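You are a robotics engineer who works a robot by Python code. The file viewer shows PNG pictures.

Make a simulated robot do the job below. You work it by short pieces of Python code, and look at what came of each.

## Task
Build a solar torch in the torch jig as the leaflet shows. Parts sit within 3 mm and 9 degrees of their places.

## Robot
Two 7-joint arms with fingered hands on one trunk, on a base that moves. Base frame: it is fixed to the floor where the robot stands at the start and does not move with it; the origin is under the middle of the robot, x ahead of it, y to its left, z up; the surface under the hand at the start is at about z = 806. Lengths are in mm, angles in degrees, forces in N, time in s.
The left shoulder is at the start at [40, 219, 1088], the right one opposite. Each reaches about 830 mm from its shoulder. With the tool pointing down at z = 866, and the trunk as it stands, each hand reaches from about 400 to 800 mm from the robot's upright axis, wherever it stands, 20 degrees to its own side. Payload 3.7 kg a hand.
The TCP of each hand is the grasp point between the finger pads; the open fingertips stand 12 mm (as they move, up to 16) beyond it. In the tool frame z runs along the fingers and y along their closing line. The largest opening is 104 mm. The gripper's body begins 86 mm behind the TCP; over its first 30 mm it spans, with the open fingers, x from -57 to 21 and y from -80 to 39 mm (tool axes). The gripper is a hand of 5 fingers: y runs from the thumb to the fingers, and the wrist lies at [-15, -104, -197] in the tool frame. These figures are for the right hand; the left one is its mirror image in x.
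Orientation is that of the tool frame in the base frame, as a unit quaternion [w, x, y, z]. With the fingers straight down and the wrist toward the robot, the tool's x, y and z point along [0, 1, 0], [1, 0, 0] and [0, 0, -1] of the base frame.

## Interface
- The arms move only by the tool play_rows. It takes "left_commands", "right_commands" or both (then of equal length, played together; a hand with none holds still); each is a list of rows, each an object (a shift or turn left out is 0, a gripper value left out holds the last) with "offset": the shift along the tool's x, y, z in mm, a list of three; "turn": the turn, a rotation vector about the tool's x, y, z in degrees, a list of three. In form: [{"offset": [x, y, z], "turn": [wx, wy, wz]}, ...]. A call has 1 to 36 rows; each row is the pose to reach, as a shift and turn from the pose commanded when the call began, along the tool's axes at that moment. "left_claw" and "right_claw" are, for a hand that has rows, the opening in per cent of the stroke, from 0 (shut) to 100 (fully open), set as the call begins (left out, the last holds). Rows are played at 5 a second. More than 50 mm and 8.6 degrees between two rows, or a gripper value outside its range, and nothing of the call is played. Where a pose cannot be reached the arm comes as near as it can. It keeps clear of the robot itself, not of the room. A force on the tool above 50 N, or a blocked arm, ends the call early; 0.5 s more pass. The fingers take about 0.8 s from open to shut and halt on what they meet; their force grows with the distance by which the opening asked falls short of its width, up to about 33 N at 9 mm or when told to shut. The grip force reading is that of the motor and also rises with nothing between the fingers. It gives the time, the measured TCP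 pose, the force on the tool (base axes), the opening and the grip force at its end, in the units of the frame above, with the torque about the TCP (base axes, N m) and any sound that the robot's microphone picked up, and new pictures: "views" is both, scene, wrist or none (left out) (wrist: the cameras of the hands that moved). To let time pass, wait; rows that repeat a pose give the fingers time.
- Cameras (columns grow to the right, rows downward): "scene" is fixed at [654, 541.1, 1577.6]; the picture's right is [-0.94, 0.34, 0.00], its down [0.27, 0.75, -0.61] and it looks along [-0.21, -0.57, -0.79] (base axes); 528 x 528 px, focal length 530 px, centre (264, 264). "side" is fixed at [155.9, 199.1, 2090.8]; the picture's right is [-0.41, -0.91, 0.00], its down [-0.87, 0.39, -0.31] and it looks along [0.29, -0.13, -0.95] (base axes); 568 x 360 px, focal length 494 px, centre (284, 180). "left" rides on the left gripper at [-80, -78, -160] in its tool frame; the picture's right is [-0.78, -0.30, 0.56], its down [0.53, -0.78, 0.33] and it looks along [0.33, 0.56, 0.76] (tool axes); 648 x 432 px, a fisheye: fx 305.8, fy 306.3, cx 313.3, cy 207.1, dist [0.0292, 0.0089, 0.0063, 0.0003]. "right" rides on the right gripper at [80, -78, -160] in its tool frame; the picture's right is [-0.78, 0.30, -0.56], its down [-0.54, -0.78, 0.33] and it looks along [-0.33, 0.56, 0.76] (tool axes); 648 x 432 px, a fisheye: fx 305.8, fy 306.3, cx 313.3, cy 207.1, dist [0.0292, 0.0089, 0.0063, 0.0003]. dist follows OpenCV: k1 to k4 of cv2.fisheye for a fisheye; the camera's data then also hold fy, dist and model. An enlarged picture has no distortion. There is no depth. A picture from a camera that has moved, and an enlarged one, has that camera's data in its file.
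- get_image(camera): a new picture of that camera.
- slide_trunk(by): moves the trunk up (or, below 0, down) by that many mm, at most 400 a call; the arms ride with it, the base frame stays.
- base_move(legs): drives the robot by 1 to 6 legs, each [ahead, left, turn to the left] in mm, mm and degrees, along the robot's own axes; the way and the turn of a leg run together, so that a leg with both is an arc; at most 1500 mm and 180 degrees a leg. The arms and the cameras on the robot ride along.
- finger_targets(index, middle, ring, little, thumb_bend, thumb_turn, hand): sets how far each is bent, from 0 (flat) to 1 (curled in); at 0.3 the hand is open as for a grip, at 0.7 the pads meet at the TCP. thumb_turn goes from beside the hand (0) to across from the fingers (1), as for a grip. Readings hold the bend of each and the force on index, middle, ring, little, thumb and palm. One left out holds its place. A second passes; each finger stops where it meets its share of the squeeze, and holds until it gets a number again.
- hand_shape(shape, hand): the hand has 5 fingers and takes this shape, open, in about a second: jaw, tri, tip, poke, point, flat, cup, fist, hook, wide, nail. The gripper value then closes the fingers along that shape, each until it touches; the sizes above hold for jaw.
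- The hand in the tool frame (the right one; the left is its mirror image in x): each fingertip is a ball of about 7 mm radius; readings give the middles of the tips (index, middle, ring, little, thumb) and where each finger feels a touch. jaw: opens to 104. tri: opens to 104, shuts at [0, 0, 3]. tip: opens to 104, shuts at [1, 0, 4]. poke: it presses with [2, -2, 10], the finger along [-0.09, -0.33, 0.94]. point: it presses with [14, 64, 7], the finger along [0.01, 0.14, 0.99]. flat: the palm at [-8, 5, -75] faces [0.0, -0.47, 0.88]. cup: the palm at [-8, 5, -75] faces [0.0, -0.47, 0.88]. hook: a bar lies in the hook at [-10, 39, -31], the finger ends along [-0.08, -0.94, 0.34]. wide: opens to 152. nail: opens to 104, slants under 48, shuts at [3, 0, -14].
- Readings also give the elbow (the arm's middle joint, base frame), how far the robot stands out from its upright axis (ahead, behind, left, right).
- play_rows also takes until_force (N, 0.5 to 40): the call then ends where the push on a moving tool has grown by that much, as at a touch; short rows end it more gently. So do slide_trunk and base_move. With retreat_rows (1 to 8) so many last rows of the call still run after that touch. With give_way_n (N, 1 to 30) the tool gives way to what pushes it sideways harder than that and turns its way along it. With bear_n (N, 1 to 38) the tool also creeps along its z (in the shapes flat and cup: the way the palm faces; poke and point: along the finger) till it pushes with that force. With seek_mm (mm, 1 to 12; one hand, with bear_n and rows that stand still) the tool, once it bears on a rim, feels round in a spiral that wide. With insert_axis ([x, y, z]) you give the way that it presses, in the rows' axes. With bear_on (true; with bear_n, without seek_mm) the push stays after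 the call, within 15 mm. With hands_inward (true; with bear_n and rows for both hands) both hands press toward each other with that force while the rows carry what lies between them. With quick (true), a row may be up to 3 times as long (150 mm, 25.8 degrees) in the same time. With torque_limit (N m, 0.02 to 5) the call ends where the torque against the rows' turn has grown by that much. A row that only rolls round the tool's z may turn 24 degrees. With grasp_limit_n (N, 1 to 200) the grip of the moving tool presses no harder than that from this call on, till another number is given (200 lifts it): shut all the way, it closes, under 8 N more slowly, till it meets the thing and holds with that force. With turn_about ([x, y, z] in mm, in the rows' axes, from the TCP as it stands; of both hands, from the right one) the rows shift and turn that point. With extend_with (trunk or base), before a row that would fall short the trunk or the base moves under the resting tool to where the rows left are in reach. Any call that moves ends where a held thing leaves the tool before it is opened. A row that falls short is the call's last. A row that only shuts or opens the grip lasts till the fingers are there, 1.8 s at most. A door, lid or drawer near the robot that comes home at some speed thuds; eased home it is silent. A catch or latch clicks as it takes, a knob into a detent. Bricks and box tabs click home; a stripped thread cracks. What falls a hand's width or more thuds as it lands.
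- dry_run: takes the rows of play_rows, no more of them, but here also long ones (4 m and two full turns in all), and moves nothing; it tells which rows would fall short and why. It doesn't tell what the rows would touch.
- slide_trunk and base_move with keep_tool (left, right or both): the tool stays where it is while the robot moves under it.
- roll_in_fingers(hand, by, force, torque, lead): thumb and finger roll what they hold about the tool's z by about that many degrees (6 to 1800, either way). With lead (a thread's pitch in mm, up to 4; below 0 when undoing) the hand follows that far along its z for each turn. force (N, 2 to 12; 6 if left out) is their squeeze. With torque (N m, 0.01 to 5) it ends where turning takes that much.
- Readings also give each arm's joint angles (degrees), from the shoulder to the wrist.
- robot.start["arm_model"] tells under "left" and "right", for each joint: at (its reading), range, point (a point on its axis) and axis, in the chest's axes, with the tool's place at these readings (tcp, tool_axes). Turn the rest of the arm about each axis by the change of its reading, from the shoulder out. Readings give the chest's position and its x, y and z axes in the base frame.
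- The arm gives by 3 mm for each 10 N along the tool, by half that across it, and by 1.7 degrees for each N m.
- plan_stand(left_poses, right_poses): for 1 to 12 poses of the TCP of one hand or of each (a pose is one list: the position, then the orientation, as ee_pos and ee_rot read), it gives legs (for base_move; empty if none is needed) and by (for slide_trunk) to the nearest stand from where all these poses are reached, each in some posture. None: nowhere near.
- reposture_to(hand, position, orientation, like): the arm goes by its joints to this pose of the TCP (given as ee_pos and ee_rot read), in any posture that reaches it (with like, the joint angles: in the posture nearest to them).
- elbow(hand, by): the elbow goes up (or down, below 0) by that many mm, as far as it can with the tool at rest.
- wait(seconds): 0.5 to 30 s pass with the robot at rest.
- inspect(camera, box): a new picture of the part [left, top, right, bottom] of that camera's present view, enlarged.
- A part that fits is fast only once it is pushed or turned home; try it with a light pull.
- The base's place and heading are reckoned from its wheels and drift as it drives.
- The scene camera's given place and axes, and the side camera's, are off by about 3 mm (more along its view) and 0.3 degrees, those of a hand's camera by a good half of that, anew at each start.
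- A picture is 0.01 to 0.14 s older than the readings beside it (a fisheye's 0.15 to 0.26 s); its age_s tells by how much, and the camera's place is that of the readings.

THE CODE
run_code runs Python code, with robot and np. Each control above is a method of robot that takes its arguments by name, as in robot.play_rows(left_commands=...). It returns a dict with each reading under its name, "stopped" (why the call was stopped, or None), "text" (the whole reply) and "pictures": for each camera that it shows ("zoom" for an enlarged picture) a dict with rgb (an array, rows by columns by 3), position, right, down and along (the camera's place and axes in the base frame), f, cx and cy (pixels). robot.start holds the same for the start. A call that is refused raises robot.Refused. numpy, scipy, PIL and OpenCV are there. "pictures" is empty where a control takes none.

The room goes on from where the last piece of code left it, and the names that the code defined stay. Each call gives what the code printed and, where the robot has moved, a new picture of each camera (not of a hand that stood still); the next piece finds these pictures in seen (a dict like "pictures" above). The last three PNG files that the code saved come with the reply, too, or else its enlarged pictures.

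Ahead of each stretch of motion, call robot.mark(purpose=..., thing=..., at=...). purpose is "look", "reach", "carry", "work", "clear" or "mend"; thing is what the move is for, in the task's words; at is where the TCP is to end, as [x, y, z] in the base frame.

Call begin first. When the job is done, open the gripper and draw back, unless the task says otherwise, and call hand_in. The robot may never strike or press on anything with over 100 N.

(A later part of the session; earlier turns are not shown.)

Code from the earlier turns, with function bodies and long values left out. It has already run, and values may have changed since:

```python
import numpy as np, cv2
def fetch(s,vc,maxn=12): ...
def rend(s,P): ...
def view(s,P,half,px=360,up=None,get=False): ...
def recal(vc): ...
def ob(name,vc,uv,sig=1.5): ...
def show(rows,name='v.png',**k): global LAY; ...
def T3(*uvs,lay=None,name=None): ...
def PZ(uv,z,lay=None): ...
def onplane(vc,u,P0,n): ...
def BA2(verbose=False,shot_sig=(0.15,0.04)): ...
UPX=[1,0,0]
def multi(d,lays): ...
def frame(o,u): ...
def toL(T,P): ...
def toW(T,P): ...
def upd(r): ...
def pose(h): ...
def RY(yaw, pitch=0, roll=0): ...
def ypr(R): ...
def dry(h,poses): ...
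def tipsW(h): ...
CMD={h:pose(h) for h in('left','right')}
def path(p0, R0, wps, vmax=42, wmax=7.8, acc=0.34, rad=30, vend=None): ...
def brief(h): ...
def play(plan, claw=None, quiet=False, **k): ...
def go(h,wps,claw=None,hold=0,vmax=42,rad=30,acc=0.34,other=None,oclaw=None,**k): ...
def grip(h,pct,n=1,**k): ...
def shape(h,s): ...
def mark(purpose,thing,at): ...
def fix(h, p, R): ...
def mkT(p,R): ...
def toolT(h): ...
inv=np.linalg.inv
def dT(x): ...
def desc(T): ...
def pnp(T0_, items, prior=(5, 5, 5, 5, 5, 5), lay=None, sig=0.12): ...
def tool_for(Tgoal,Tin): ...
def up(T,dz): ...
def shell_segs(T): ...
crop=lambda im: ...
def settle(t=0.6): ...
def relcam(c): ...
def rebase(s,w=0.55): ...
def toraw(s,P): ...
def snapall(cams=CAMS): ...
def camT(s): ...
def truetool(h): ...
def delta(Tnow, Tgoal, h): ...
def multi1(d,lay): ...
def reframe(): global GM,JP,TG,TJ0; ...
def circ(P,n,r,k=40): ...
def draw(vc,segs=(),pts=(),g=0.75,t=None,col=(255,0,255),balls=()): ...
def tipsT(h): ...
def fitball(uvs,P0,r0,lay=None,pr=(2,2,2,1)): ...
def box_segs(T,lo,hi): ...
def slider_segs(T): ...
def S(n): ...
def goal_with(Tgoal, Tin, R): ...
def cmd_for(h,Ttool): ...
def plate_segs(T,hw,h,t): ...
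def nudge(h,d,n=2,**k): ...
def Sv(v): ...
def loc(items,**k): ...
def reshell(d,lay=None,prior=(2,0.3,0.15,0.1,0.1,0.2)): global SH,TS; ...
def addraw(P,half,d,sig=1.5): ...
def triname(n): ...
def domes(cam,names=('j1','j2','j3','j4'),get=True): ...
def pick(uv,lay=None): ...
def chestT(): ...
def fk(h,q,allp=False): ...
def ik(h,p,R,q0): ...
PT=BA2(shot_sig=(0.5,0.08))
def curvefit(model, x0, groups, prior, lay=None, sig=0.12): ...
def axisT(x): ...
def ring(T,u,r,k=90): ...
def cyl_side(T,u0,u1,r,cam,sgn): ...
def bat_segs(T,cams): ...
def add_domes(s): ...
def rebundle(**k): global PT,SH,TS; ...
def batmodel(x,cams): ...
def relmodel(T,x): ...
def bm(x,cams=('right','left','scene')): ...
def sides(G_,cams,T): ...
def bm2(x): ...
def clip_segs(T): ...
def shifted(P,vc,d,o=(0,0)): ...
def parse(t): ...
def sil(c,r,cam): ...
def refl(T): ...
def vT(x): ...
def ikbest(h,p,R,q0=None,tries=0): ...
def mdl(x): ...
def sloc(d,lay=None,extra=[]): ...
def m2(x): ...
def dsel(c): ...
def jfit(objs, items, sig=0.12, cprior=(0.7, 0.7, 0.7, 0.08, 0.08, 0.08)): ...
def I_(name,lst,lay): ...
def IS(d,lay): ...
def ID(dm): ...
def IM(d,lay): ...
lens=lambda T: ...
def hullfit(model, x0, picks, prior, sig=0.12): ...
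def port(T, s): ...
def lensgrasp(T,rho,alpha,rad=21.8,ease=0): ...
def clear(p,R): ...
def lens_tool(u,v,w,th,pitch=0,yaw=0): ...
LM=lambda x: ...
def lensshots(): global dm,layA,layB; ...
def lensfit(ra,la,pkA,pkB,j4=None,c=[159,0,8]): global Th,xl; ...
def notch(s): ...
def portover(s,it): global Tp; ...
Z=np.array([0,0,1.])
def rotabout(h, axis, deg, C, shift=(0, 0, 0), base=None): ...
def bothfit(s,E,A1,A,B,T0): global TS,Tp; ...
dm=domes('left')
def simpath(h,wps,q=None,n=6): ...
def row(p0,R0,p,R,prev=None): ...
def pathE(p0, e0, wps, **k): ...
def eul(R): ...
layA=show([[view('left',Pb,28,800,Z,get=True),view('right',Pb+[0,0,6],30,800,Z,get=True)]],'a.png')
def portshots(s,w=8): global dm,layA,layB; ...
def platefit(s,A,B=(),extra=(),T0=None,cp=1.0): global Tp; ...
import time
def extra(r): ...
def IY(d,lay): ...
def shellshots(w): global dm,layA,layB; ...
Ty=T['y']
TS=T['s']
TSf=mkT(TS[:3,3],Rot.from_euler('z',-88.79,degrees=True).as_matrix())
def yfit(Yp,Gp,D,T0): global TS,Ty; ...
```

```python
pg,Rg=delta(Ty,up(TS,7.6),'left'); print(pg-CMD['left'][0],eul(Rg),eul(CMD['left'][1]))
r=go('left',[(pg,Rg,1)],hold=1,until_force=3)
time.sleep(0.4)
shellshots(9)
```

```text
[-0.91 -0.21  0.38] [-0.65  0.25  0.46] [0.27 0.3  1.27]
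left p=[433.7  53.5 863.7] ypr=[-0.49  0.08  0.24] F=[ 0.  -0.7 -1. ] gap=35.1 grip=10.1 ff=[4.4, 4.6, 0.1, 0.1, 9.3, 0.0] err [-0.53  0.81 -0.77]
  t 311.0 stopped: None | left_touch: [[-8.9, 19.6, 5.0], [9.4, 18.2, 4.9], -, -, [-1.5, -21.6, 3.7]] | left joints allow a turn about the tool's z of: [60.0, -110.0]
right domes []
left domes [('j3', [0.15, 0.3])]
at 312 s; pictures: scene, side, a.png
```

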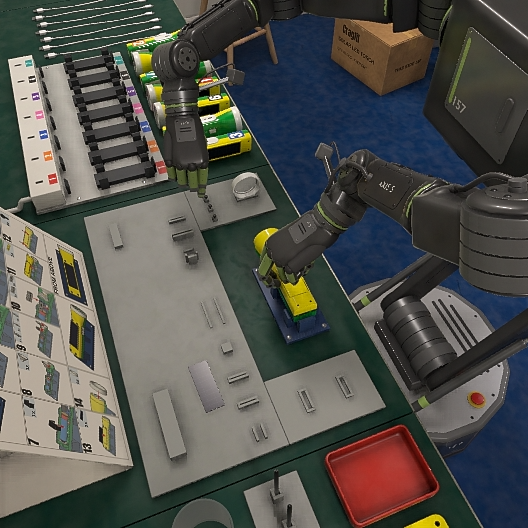

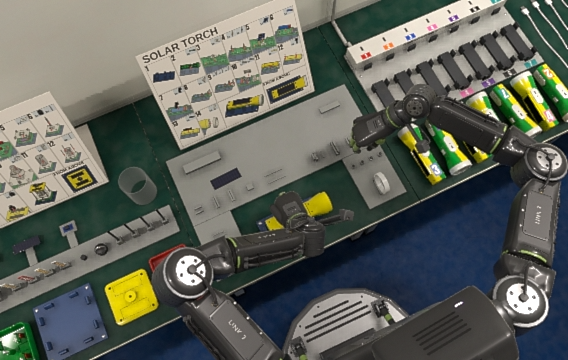

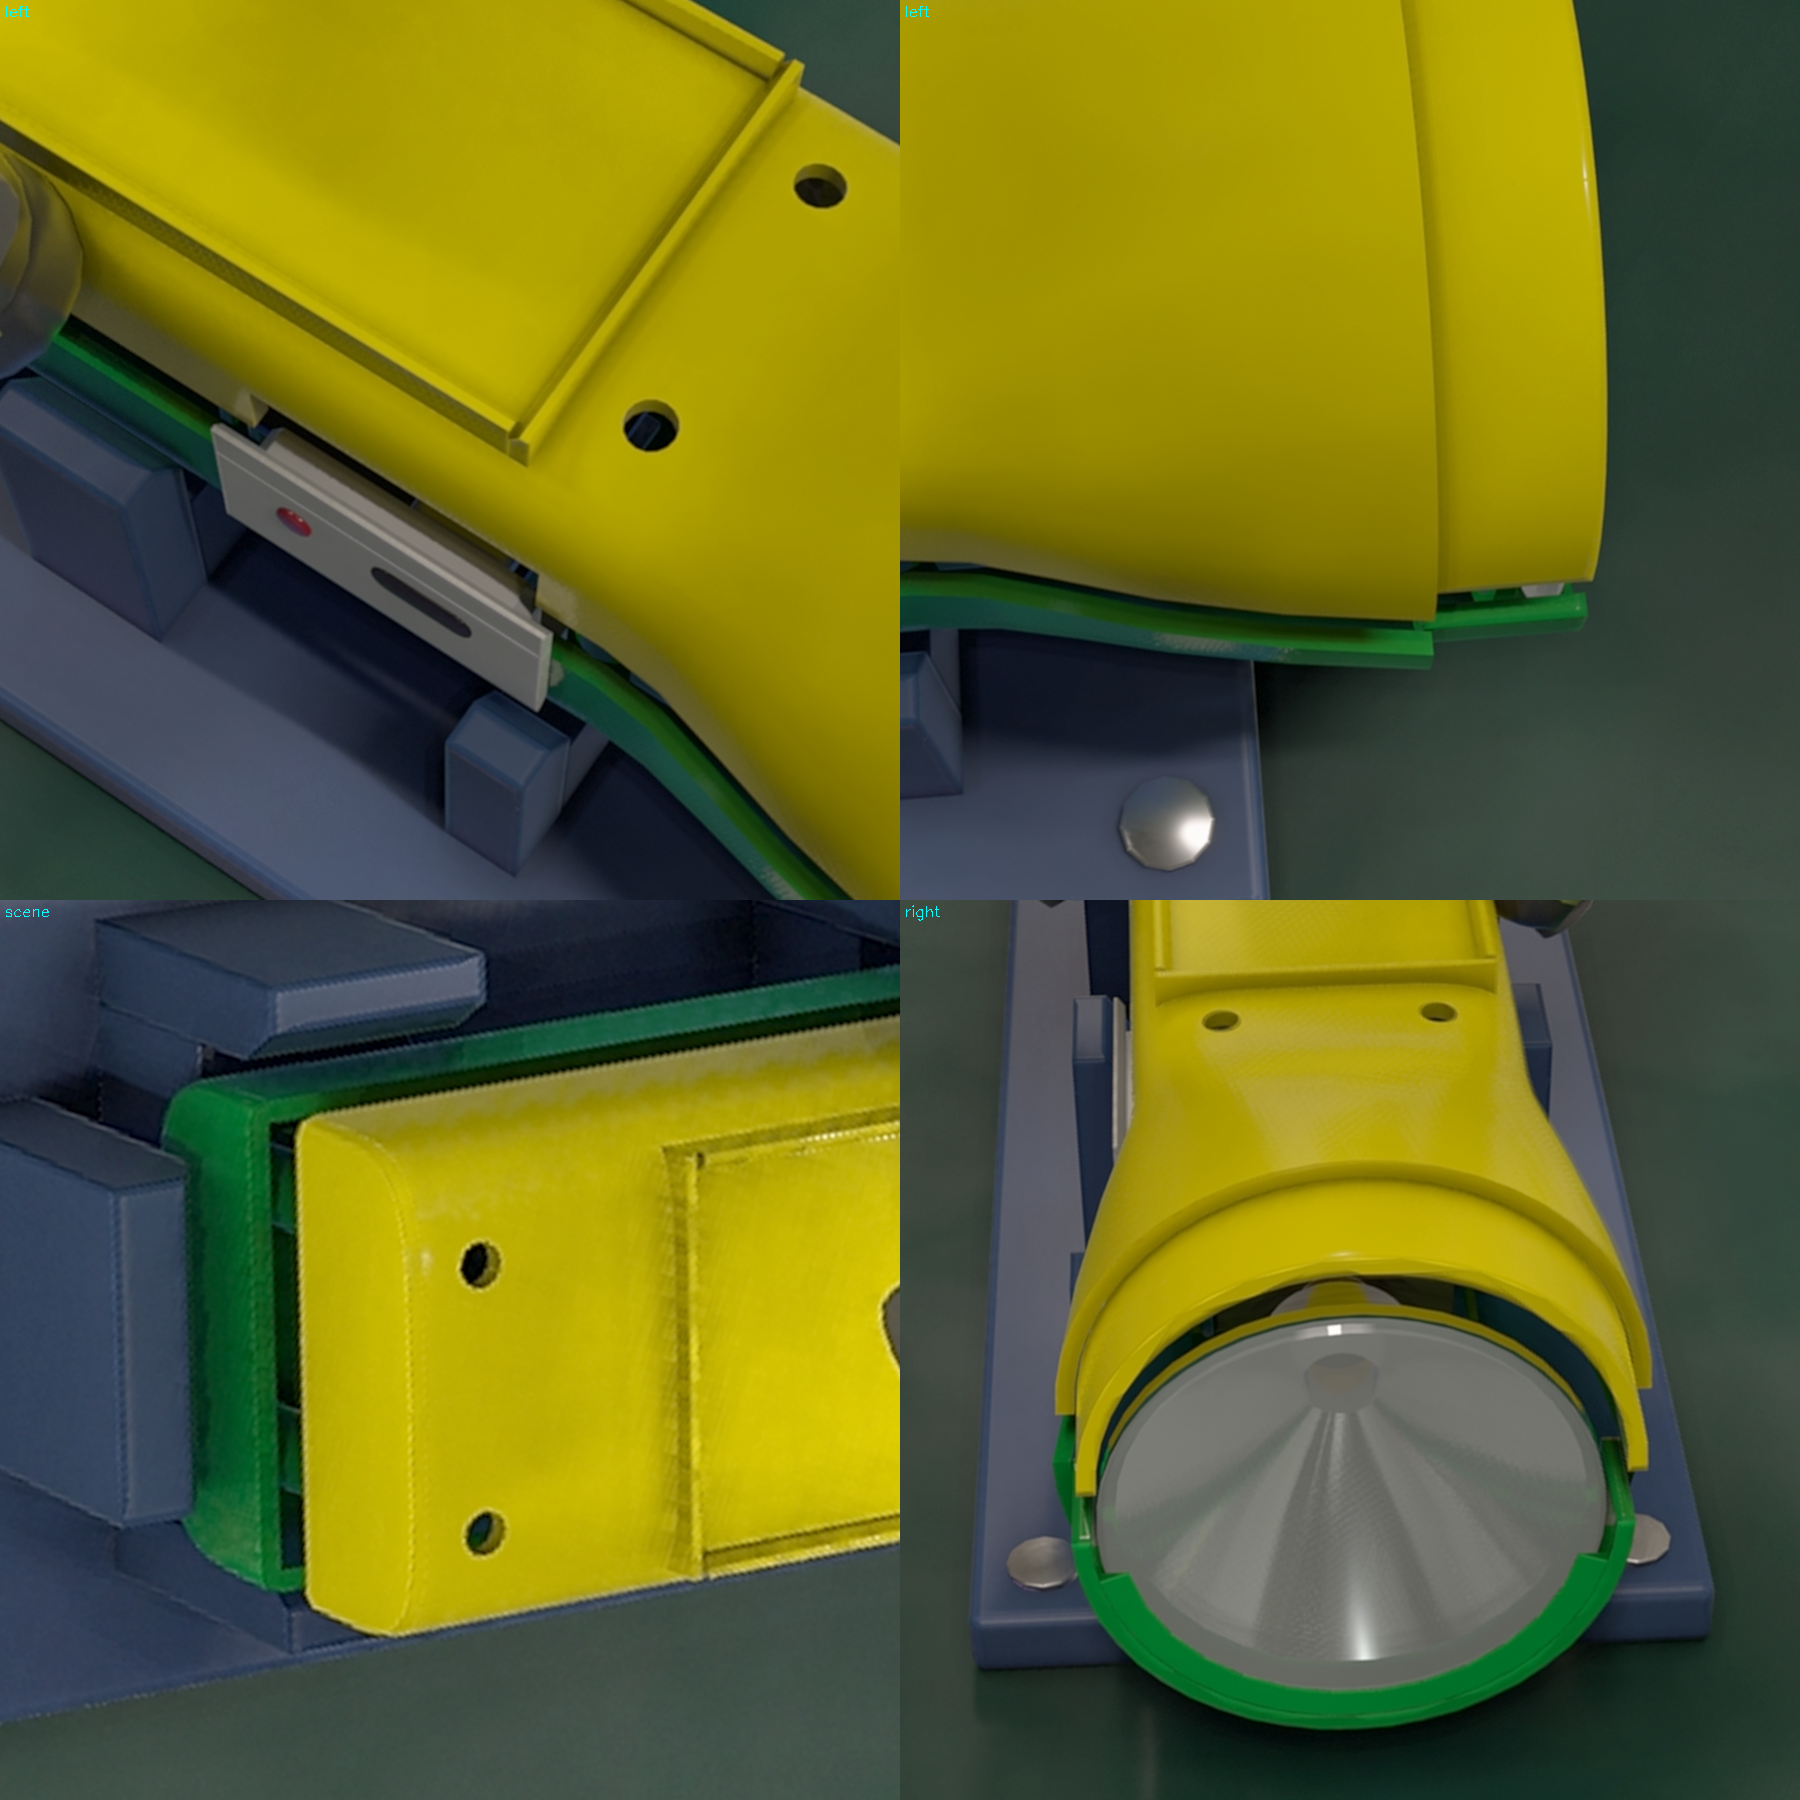

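```python
yfit({'ff':[(820,185),(1438,1012)],'fn':[(651,425),(1221,1020)],'nnr':(248,426),'nnf':(539,609),'Ffn':(529,444),'Fff':(804,65),'hn':[(1435,621),(1056,1413)],'tn':[(1592,580),(1077,1495)],'hf':(1652,1387),'tf':(1648,1469),'rf':(480,1264),'rn':(485,1532)},
     {'hn':[(1433,655),(1053,1463)],'tn':[(1587,617),(1072,1541)],'tf':(1634,1520),'crf':(270,1123),'crn':(280,1567)},
     [('j4',(1166,823)),('j4',(1040,1561))],up(TSf,8))
```

```text
shot left [ 0.29 -0.84  0.02 -0.1  -0.05  0.06]
 shot right [-0.63  0.47  1.09 -0.02  0.12 -0.03]
  y d [ 0.   -0.13 -0.73  0.37  0.46  0.47] sd [0.12 0.11 0.19 0.21 0.12 0.06]
  s d [ 0.06 -0.06 -0.09  0.06 -0.06  0.09] sd [0.1  0.1  0.18 0.22 0.1  0.05]
 res [0.14 0.16 0.11 0.08 0.08 0.12 0.08 0.48 0.26 0.08 0.19 0.1  0.12 0.14 0.06 0.09 0.1  0.03 0.04 0.11 0.12 0.08 0.24 0.02 0.13 0.13]
p=[431.4  116.29 842.39] rot=[  0.3   -0.4  -88.64]
yellow in green p=[-0.07  0.01  7.43] rot=[-0.08  0.52  0.32]
[[ -0.19  20.51   7.41]
 [  0.04 -20.49   7.46]
 [ 95.81  21.05   6.53]
 [ 96.04 -19.95   6.59]
 [162.47  26.92   5.92]
 [162.76 -25.07   5.99]]
in hand p=[63.4   1.37 14.29] rot=[  3.41 179.88  -0.71]
at 312 s; pictures: none, as the robot has not moved
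```

```python
pa,Ra=delta(Ty,up(TS,5.5),'left'); pg,Rg=delta(Ty,up(TS,-0.3),'left'); print(pg-CMD['left'][0],eul(Rg))
mark('carry','yellow upper shell',pg)
p0,R0=CMD['left']
rows=[((p0+pa)/2,Rg),(pa,Rg)]+[(pa+(pg-pa)*k/5,Rg) for k in range(1,6)]+[(pg,Rg)]
r=play({'left':rows},until_force=4)
time.sleep(0.4)
shellshots(4)
```

```text
[-0.33  0.03 -7.16] [-0.98  0.15 -0.06]
left p=[433.4  54.1 856.2] ypr=[-0.97  0.24  0.08] F=[0.1 0.1 0.5] gap=34.9 grip=9.9 ff=[4.5, 4.6, 0.0, 0.0, 9.1, 0.1] err [-0.5   1.38 -1.11]
  t 313.6 stopped: None | left_touch: [[-9.0, 18.9, 5.1], [9.3, 17.7, 5.4], -, -, [0.0, -20.7, 4.0]] | left joints allow a turn about the tool's z of: [60.0, -90.0]
right domes []
left domes [('j3', [-0.69, 0.18])]
at 314 s; pictures: scene, left, side, a.png
```

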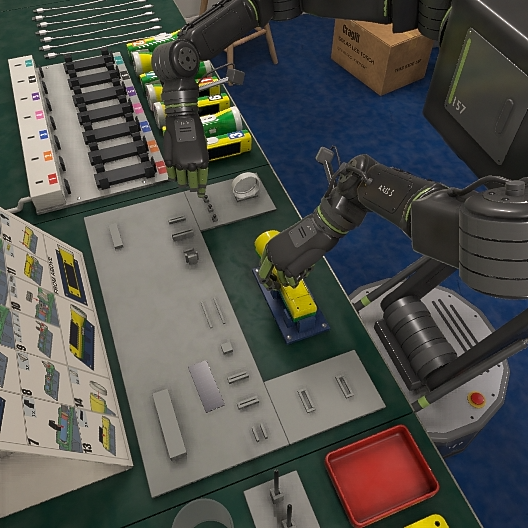

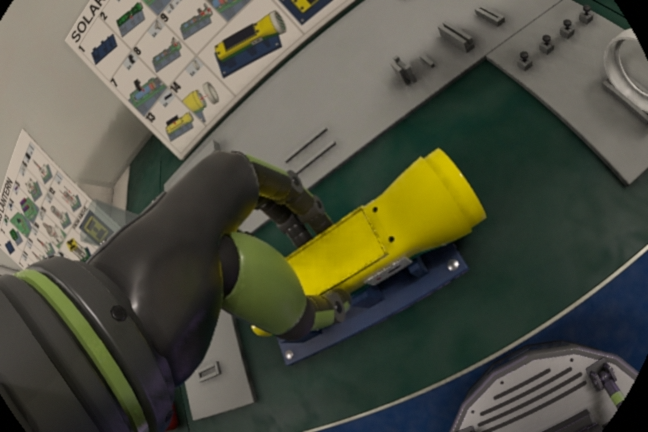

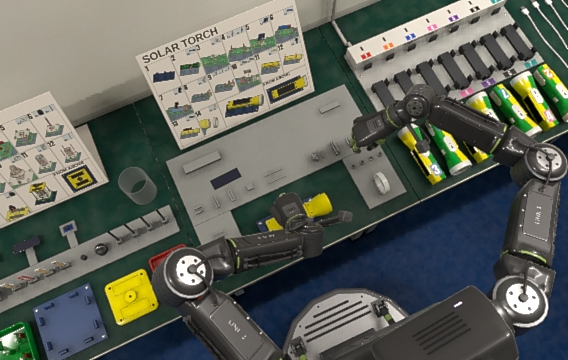

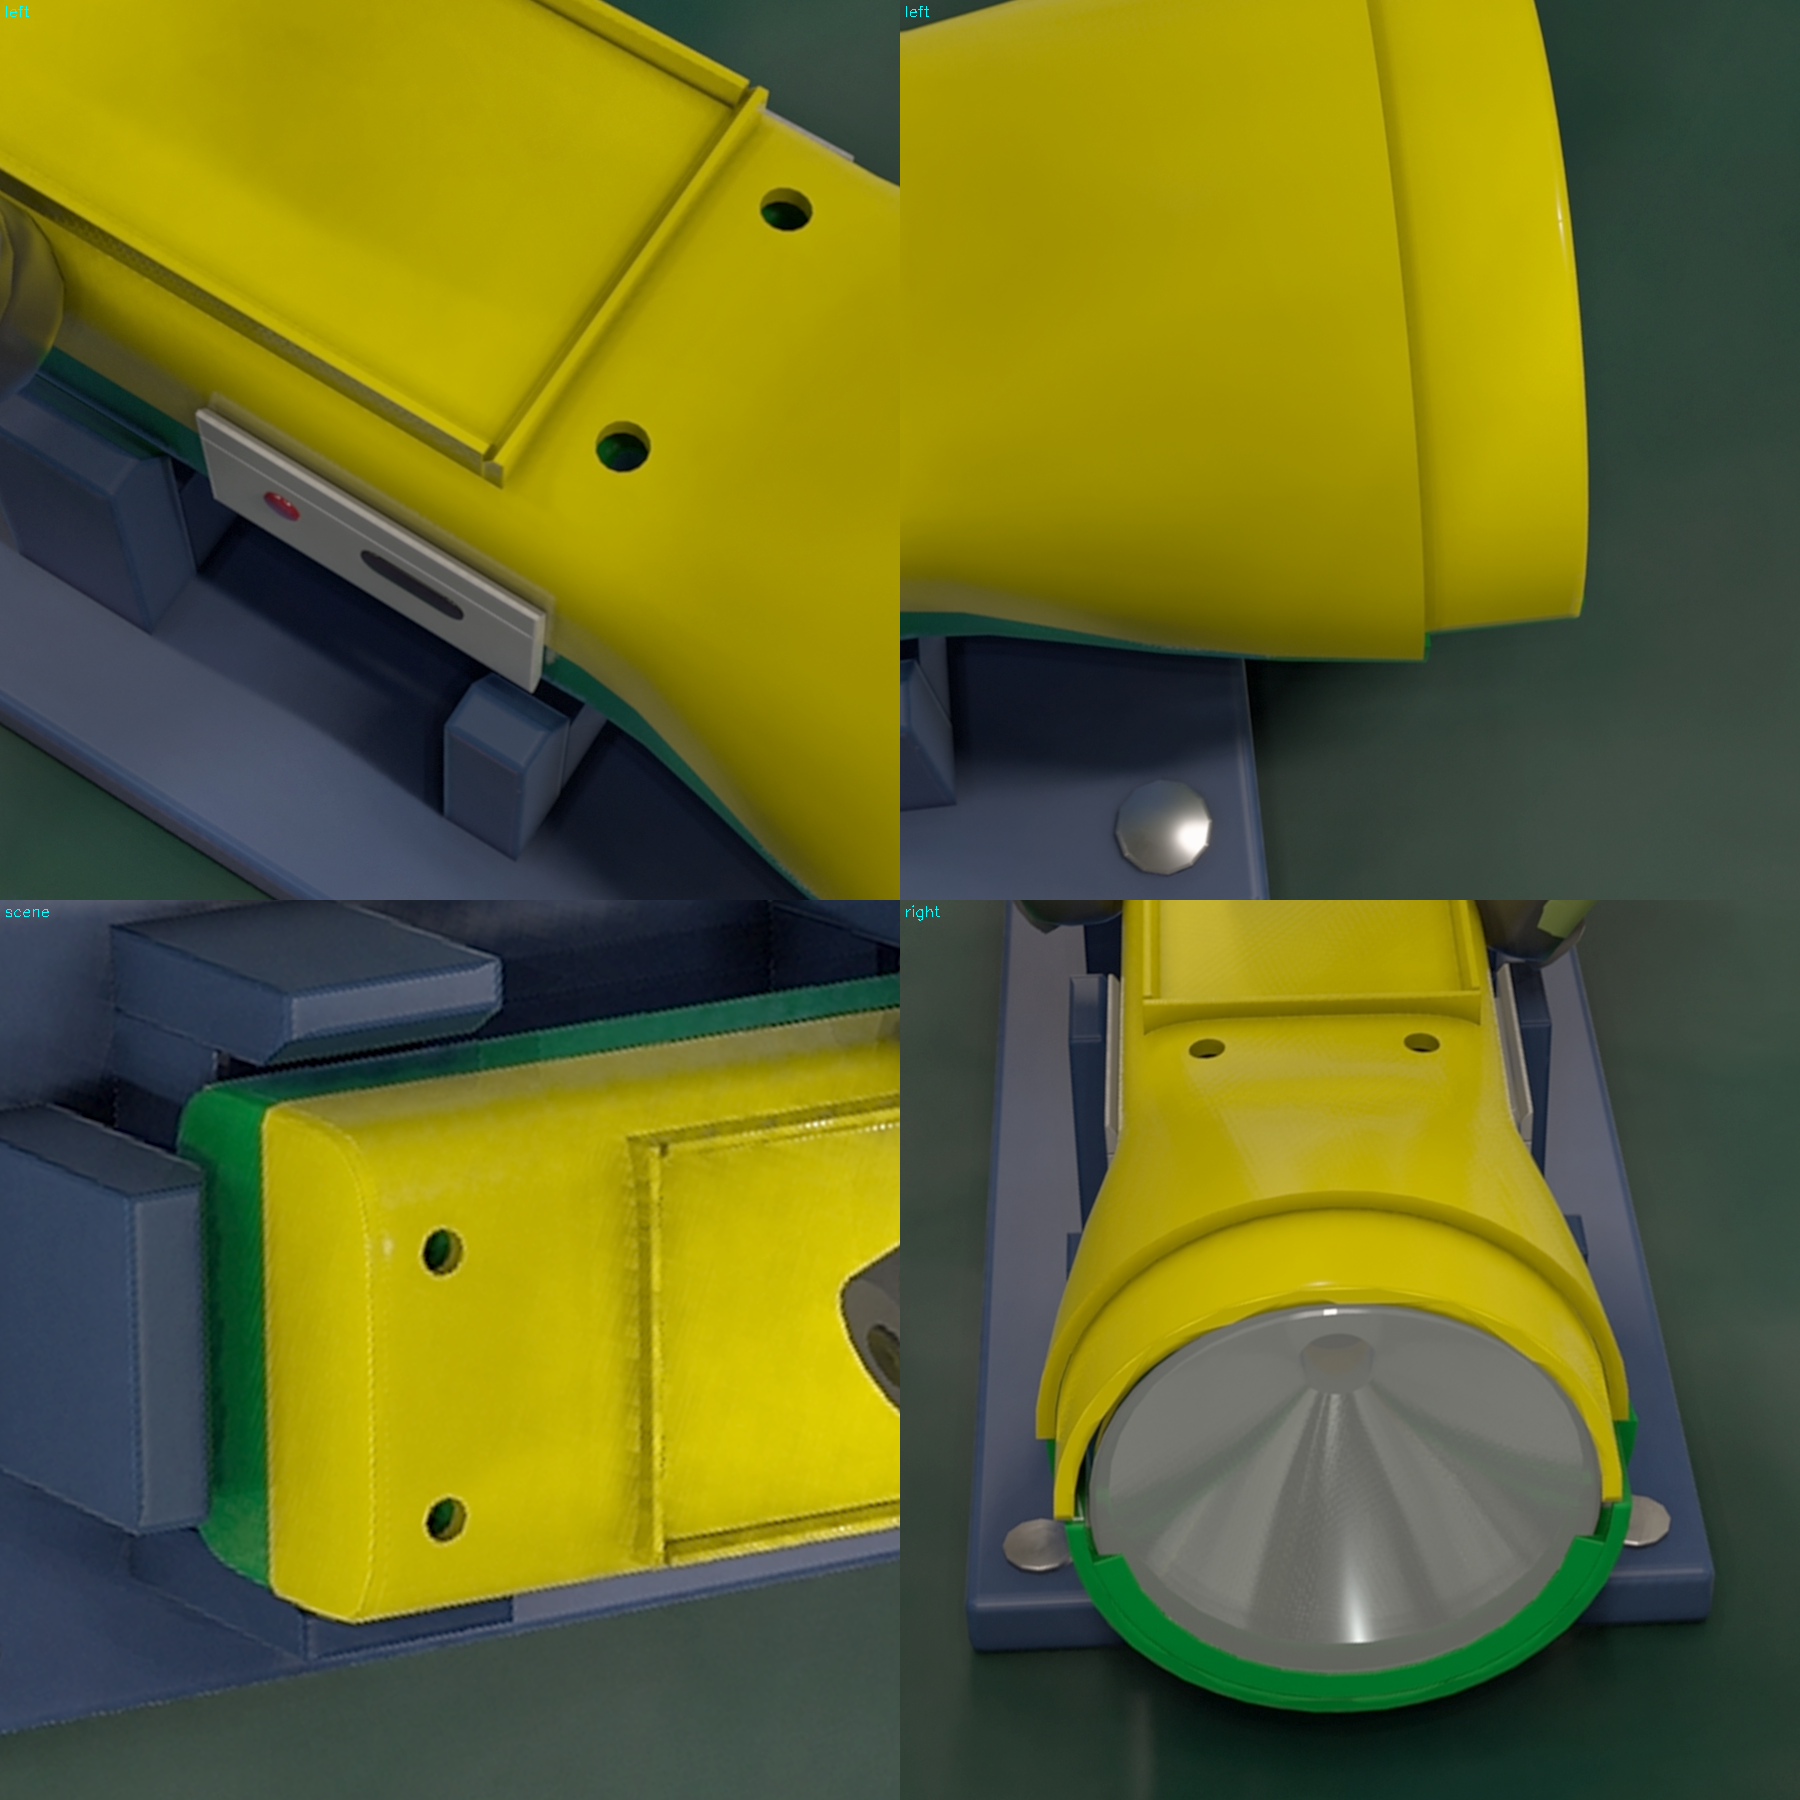

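```python
yfit({'ff':[(786,209),(1421,1043)],'fn':[(623,446),(1207,1048)],'Ffn':(503,467),'Fff':(767,91),'hn':[(1423,659),(1036,1439)],'tn':[(1580,616),(1054,1519)],'hf':(1629,1419),'tf':(1622,1500),'rf':(443,1251),'rn':(446,1519)},
     {'tn':[(1065,1525)],'tf':(1631,1503)},
     [('j4',(1163,827)),('j4',(1036,1545))],up(TS,0.5))
lay=show([[view('right',toW(TS,[158,-25,0]),9,600,Z,get=True),view('right',toW(TS,[158,25,0]),9,600,Z,get=True),view('left',toW(TS,[155,-26,0]),10,600,Z,get=True)],
[view('scene',toW(TS,[-5,18,0]),10,600,UPX,get=True),view('scene',toW(TS,[-5,-18,0]),10,600,UPX,get=True),view('left',toW(TS,[-3,-20,0]),14,600,Z,get=True)]],'b.png')
```

```text
shot left [ 0.67 -0.7  -0.24 -0.04  0.01 -0.01]
 shot right [-0.75  0.03  1.48  0.    0.16 -0.05]
  y d [-0.37 -0.1  -0.61 -0.22 -0.16 -0.39] sd [0.13 0.12 0.2  0.23 0.13 0.06]
  s d [-0.13 -0.04  0.03 -0.13 -0.02 -0.08] sd [0.35 0.42 0.27 0.28 0.12 0.16]
 res [0.08 0.11 0.11 0.03 0.15 0.12 0.1  0.07 0.16 0.1  0.09 0.15 0.13 0.16 0.11 0.02 0.06 0.02 0.02]
p=[431.35 116.42 842.42] rot=[  0.19  -0.31 -88.73]
yellow in green p=[-0.24 -0.05 -0.14] rot=[-0.09 -0.14 -0.31]
[[ -0.13  20.45  -0.17]
 [ -0.35 -20.55  -0.1 ]
 [ 95.87  19.93   0.07]
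 [ 95.65 -21.07   0.13]
 [162.6   25.07   0.22]
 [162.32 -26.93   0.3 ]]
in hand p=[63.61  1.44 14.23] rot=[  -3.01 -179.76    0.76]
at 314 s; pictures: b.png
```

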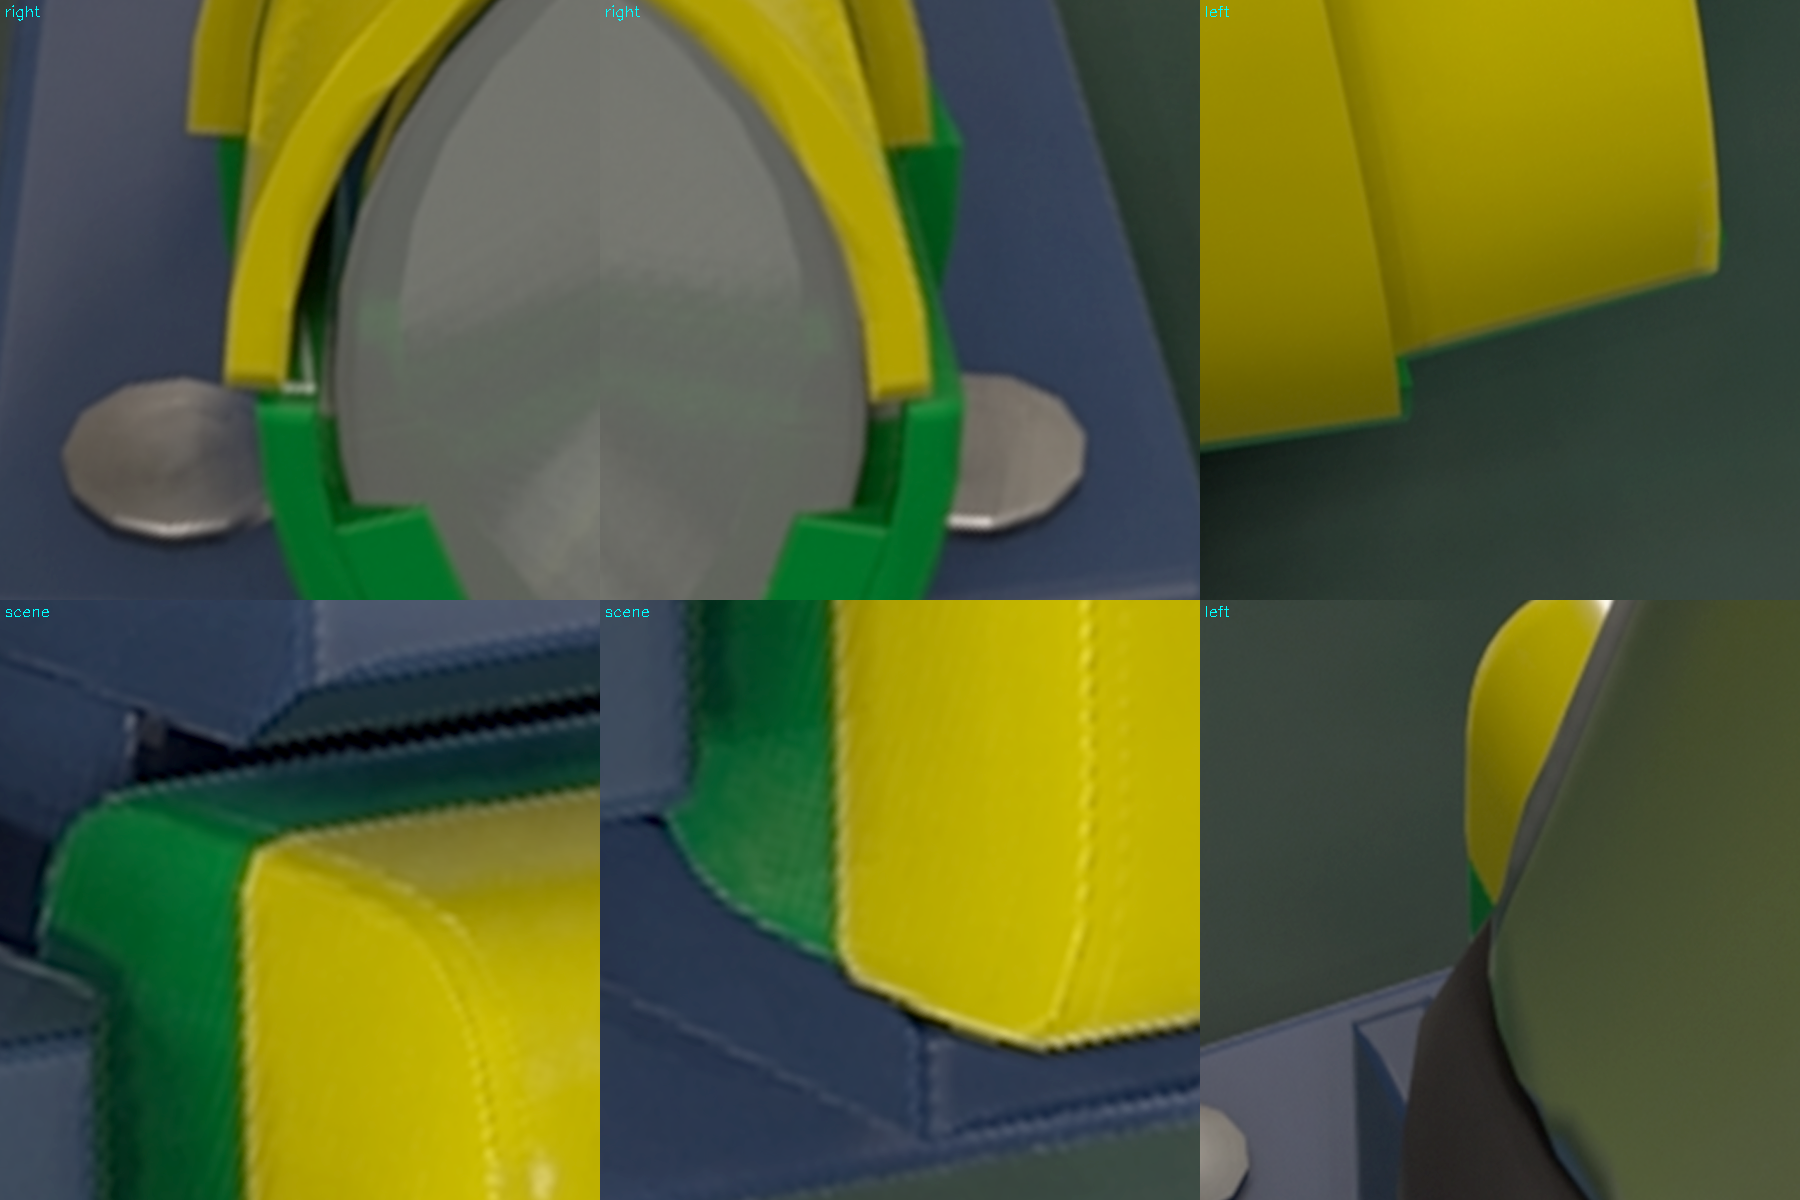

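```python
pg,Rg=delta(Ty,up(TS,0),'left'); print(pg-CMD['left'][0],eul(Rg))
pg=pg.copy(); pg[2]=CMD['left'][0][2]
mark('work','yellow upper shell',pg-[0,0,0.8])
r=play({'left':[(pg,Rg),(pg-[0,0,0.4],Rg),(pg-[0,0,0.9],Rg),(pg-[0,0,0.9],Rg)]},until_force=5)
time.sleep(0.4)
def seam():
    snapall()
    return show([[view('right',toW(TS,[158,-25,0]),9,600,Z,get=True),view('right',toW(TS,[158,25,0]),9,600,Z,get=True),view('left',toW(TS,[155,-26,0]),10,600,Z,get=True)],
    [view('scene',toW(TS,[0,0,8]),28,600,UPX,get=True),view('left',toW(TS,[100,-12,8]),24,600,Z,get=True),view('side',toW(TS,[110,0,16]),18,600,UPX,get=True)]],'b.png')
lay=seam()
```

```text
[ 0.38 -0.26 -0.01] [-0.67  0.06  0.09]
left p=[434.2  50.7 855.6] ypr=[-0.81  0.24  0.08] F=[0.3 0.1 1.6] gap=35.0 grip=10.0 ff=[4.7, 5.5, 0.1, 0.1, 9.9, 0.1] err [-0.08 -1.77 -0.81]
  t 314.6 stopped: None | left_touch: [[-9.1, 19.0, 4.8], [9.2, 18.6, 5.1], -, -, [0.6, -21.1, 3.8]] | left joints allow a turn about the tool's z of: [60.0, -90.0]
at 315 s; pictures: scene, side, b.png
```

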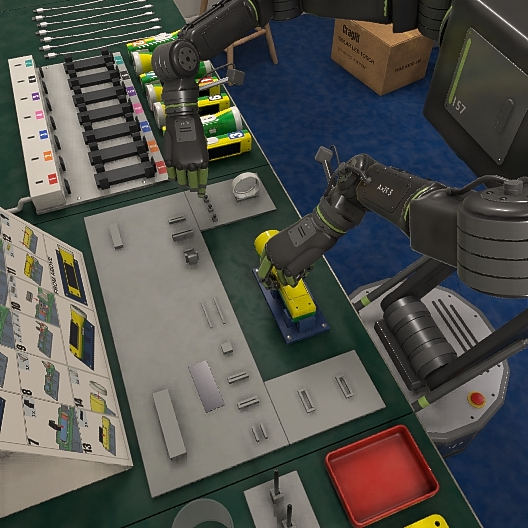

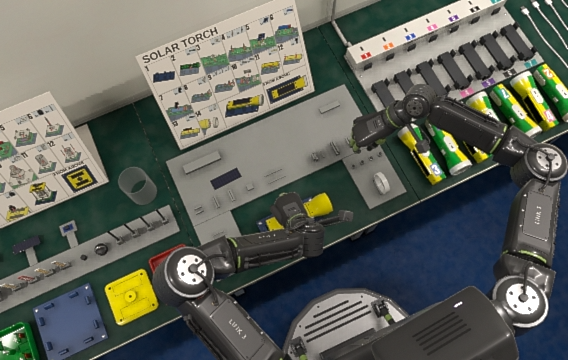

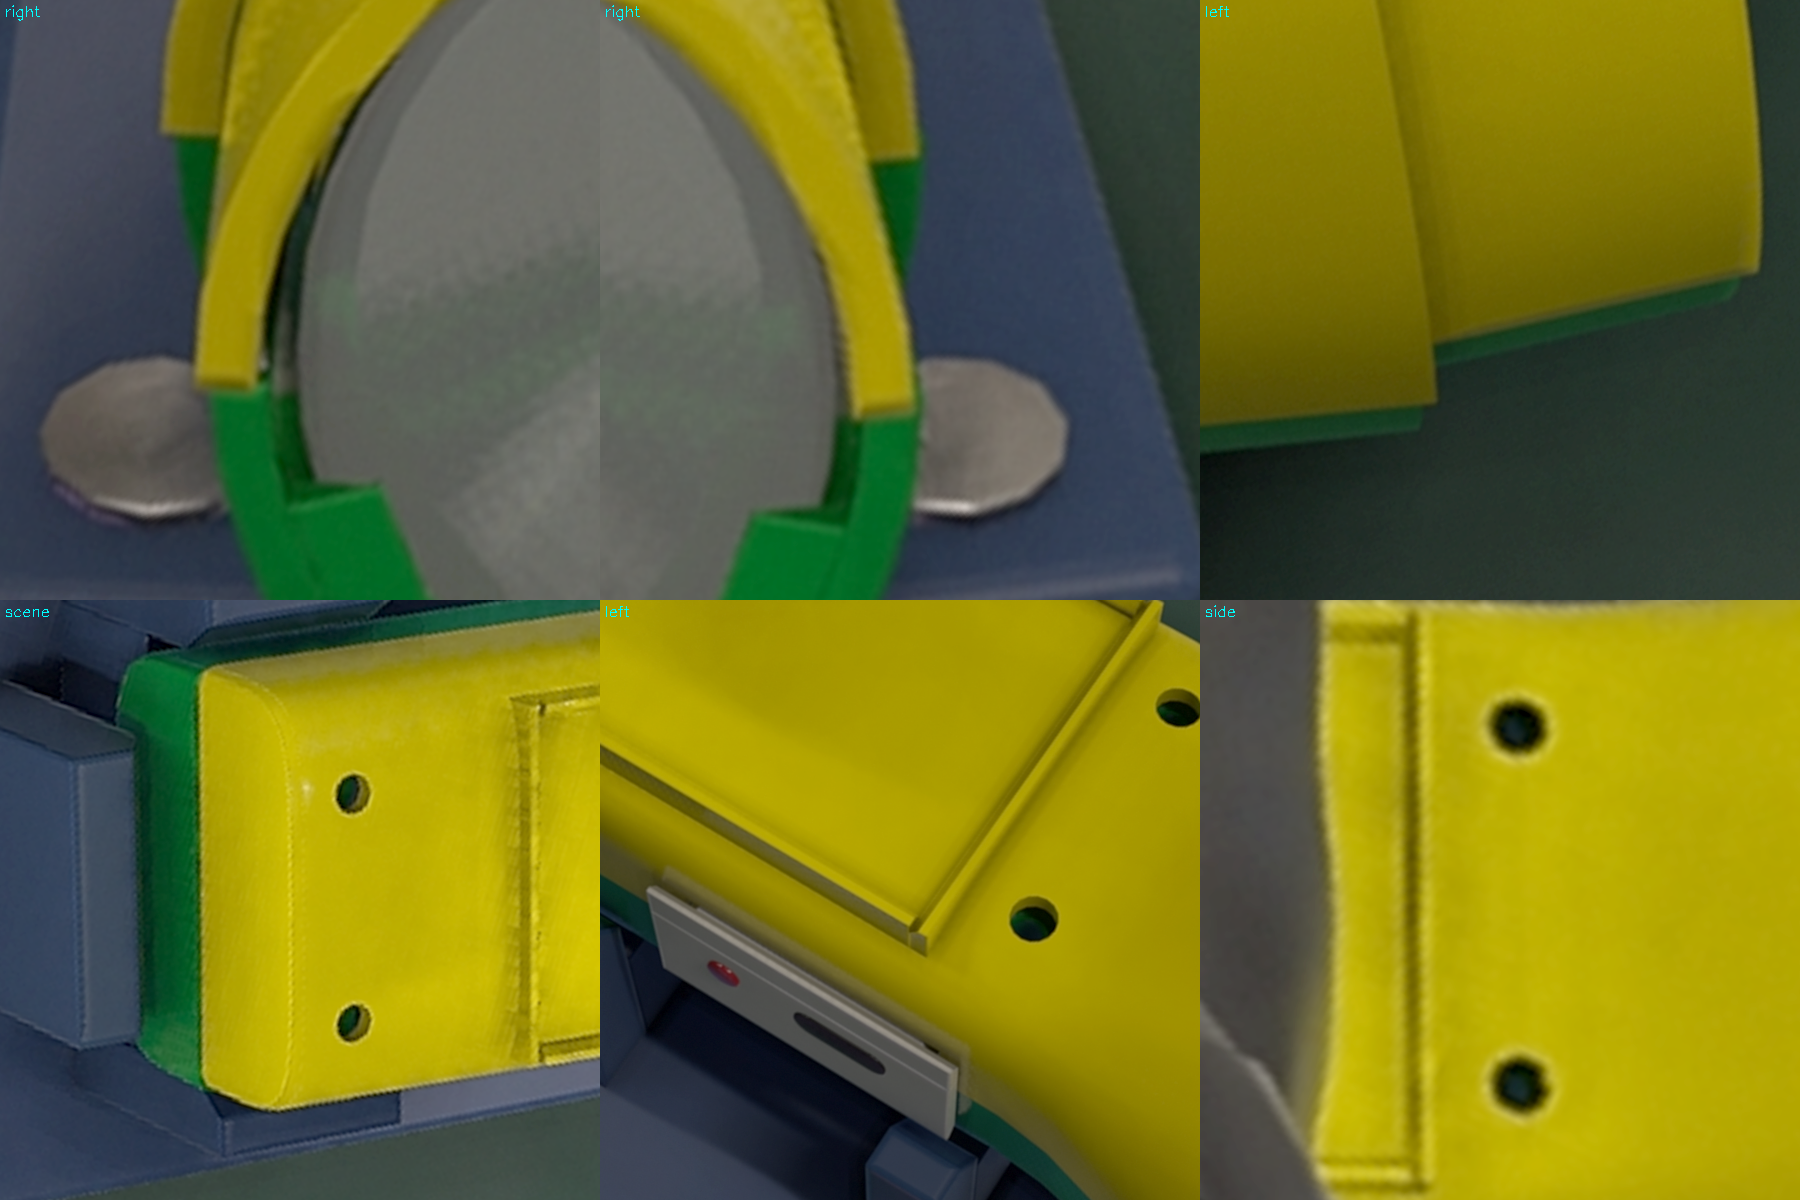

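```python
p0,R0=CMD['left']; pg=p0+Sv([-0.42,0.15,0.15])
r=play({'left':[(pg,R0),(pg,R0)]},until_force=5)
time.sleep(0.4)
lay=seam()
```

```text
left p=[434.2  51.  855.7] ypr=[-0.97  0.24  0.08] F=[ 0.  -0.4  2.2] gap=34.9 grip=10.0 ff=[4.3, 5.2, 0.0, 0.1, 9.6, 0.1] err [-0.22 -1.89 -0.86]
  t 315.2 stopped: None | left_touch: [[-8.0, 19.3, 5.5], [8.4, 17.9, 5.5], -, -, [1.1, -21.7, 3.9]] | left joints allow a turn about the tool's z of: [60.0, -90.0]
at 315 s; pictures: scene, side, b.png
```

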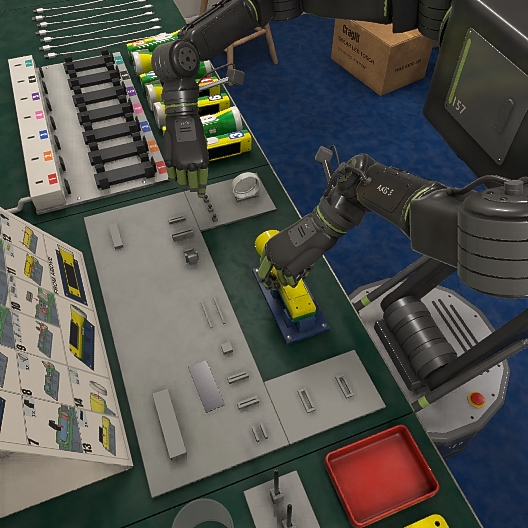

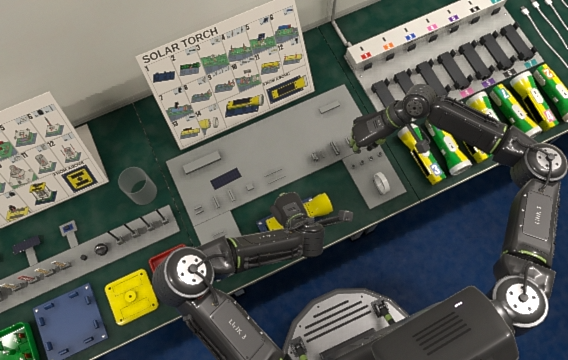

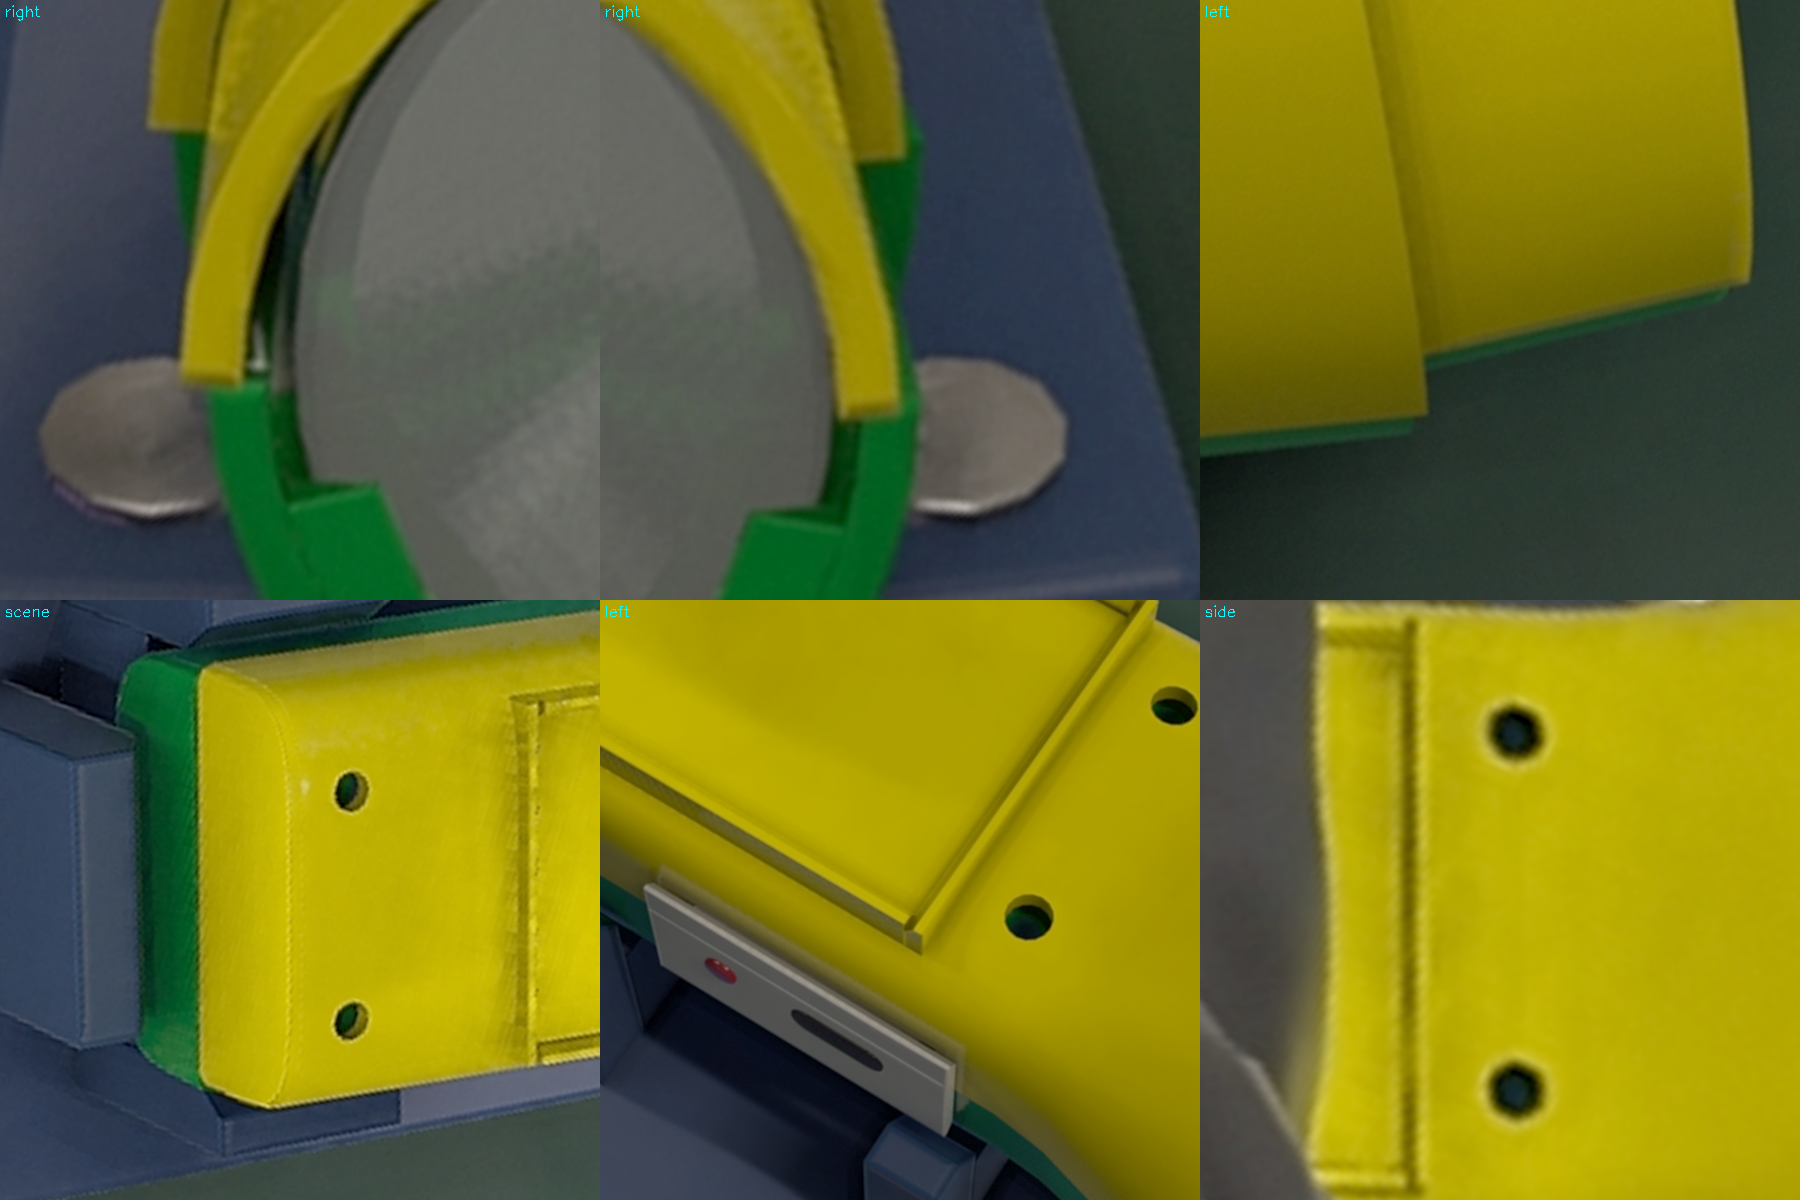

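```python
p0,R0=CMD['left']
pg,Rg=rotabout('left',Z,0.2,toW(TS,[10,0,0]),Sv([-0.45,0,0]))
r=play({'left':[(p0+[0,0,1.1],R0),(pg+[0,0,1.1],Rg),(pg+[0,0,1.1],Rg),(pg+[0,0,0.4],Rg),(pg+[0,0,0.4],Rg)]},until_force=5)
time.sleep(0.4)
lay=seam()
```

```text
left p=[433.9  53.9 857. ] ypr=[-0.65  0.    0.  ] F=[ 1.  -0.2 -0.2] gap=34.9 grip=10.4 ff=[4.2, 5.2, 0.0, 0.1, 9.2, 0.0] err [-0.69  0.55  0.04]
  t 316.4 stopped: None | left_touch: [[-8.0, 19.9, 5.2], [9.3, 19.1, 5.3], -, -, [1.4, -20.3, 4.3]] | left joints allow a turn about the tool's z of: [60.0, -90.0]
at 317 s; pictures: scene, side, b.png
```

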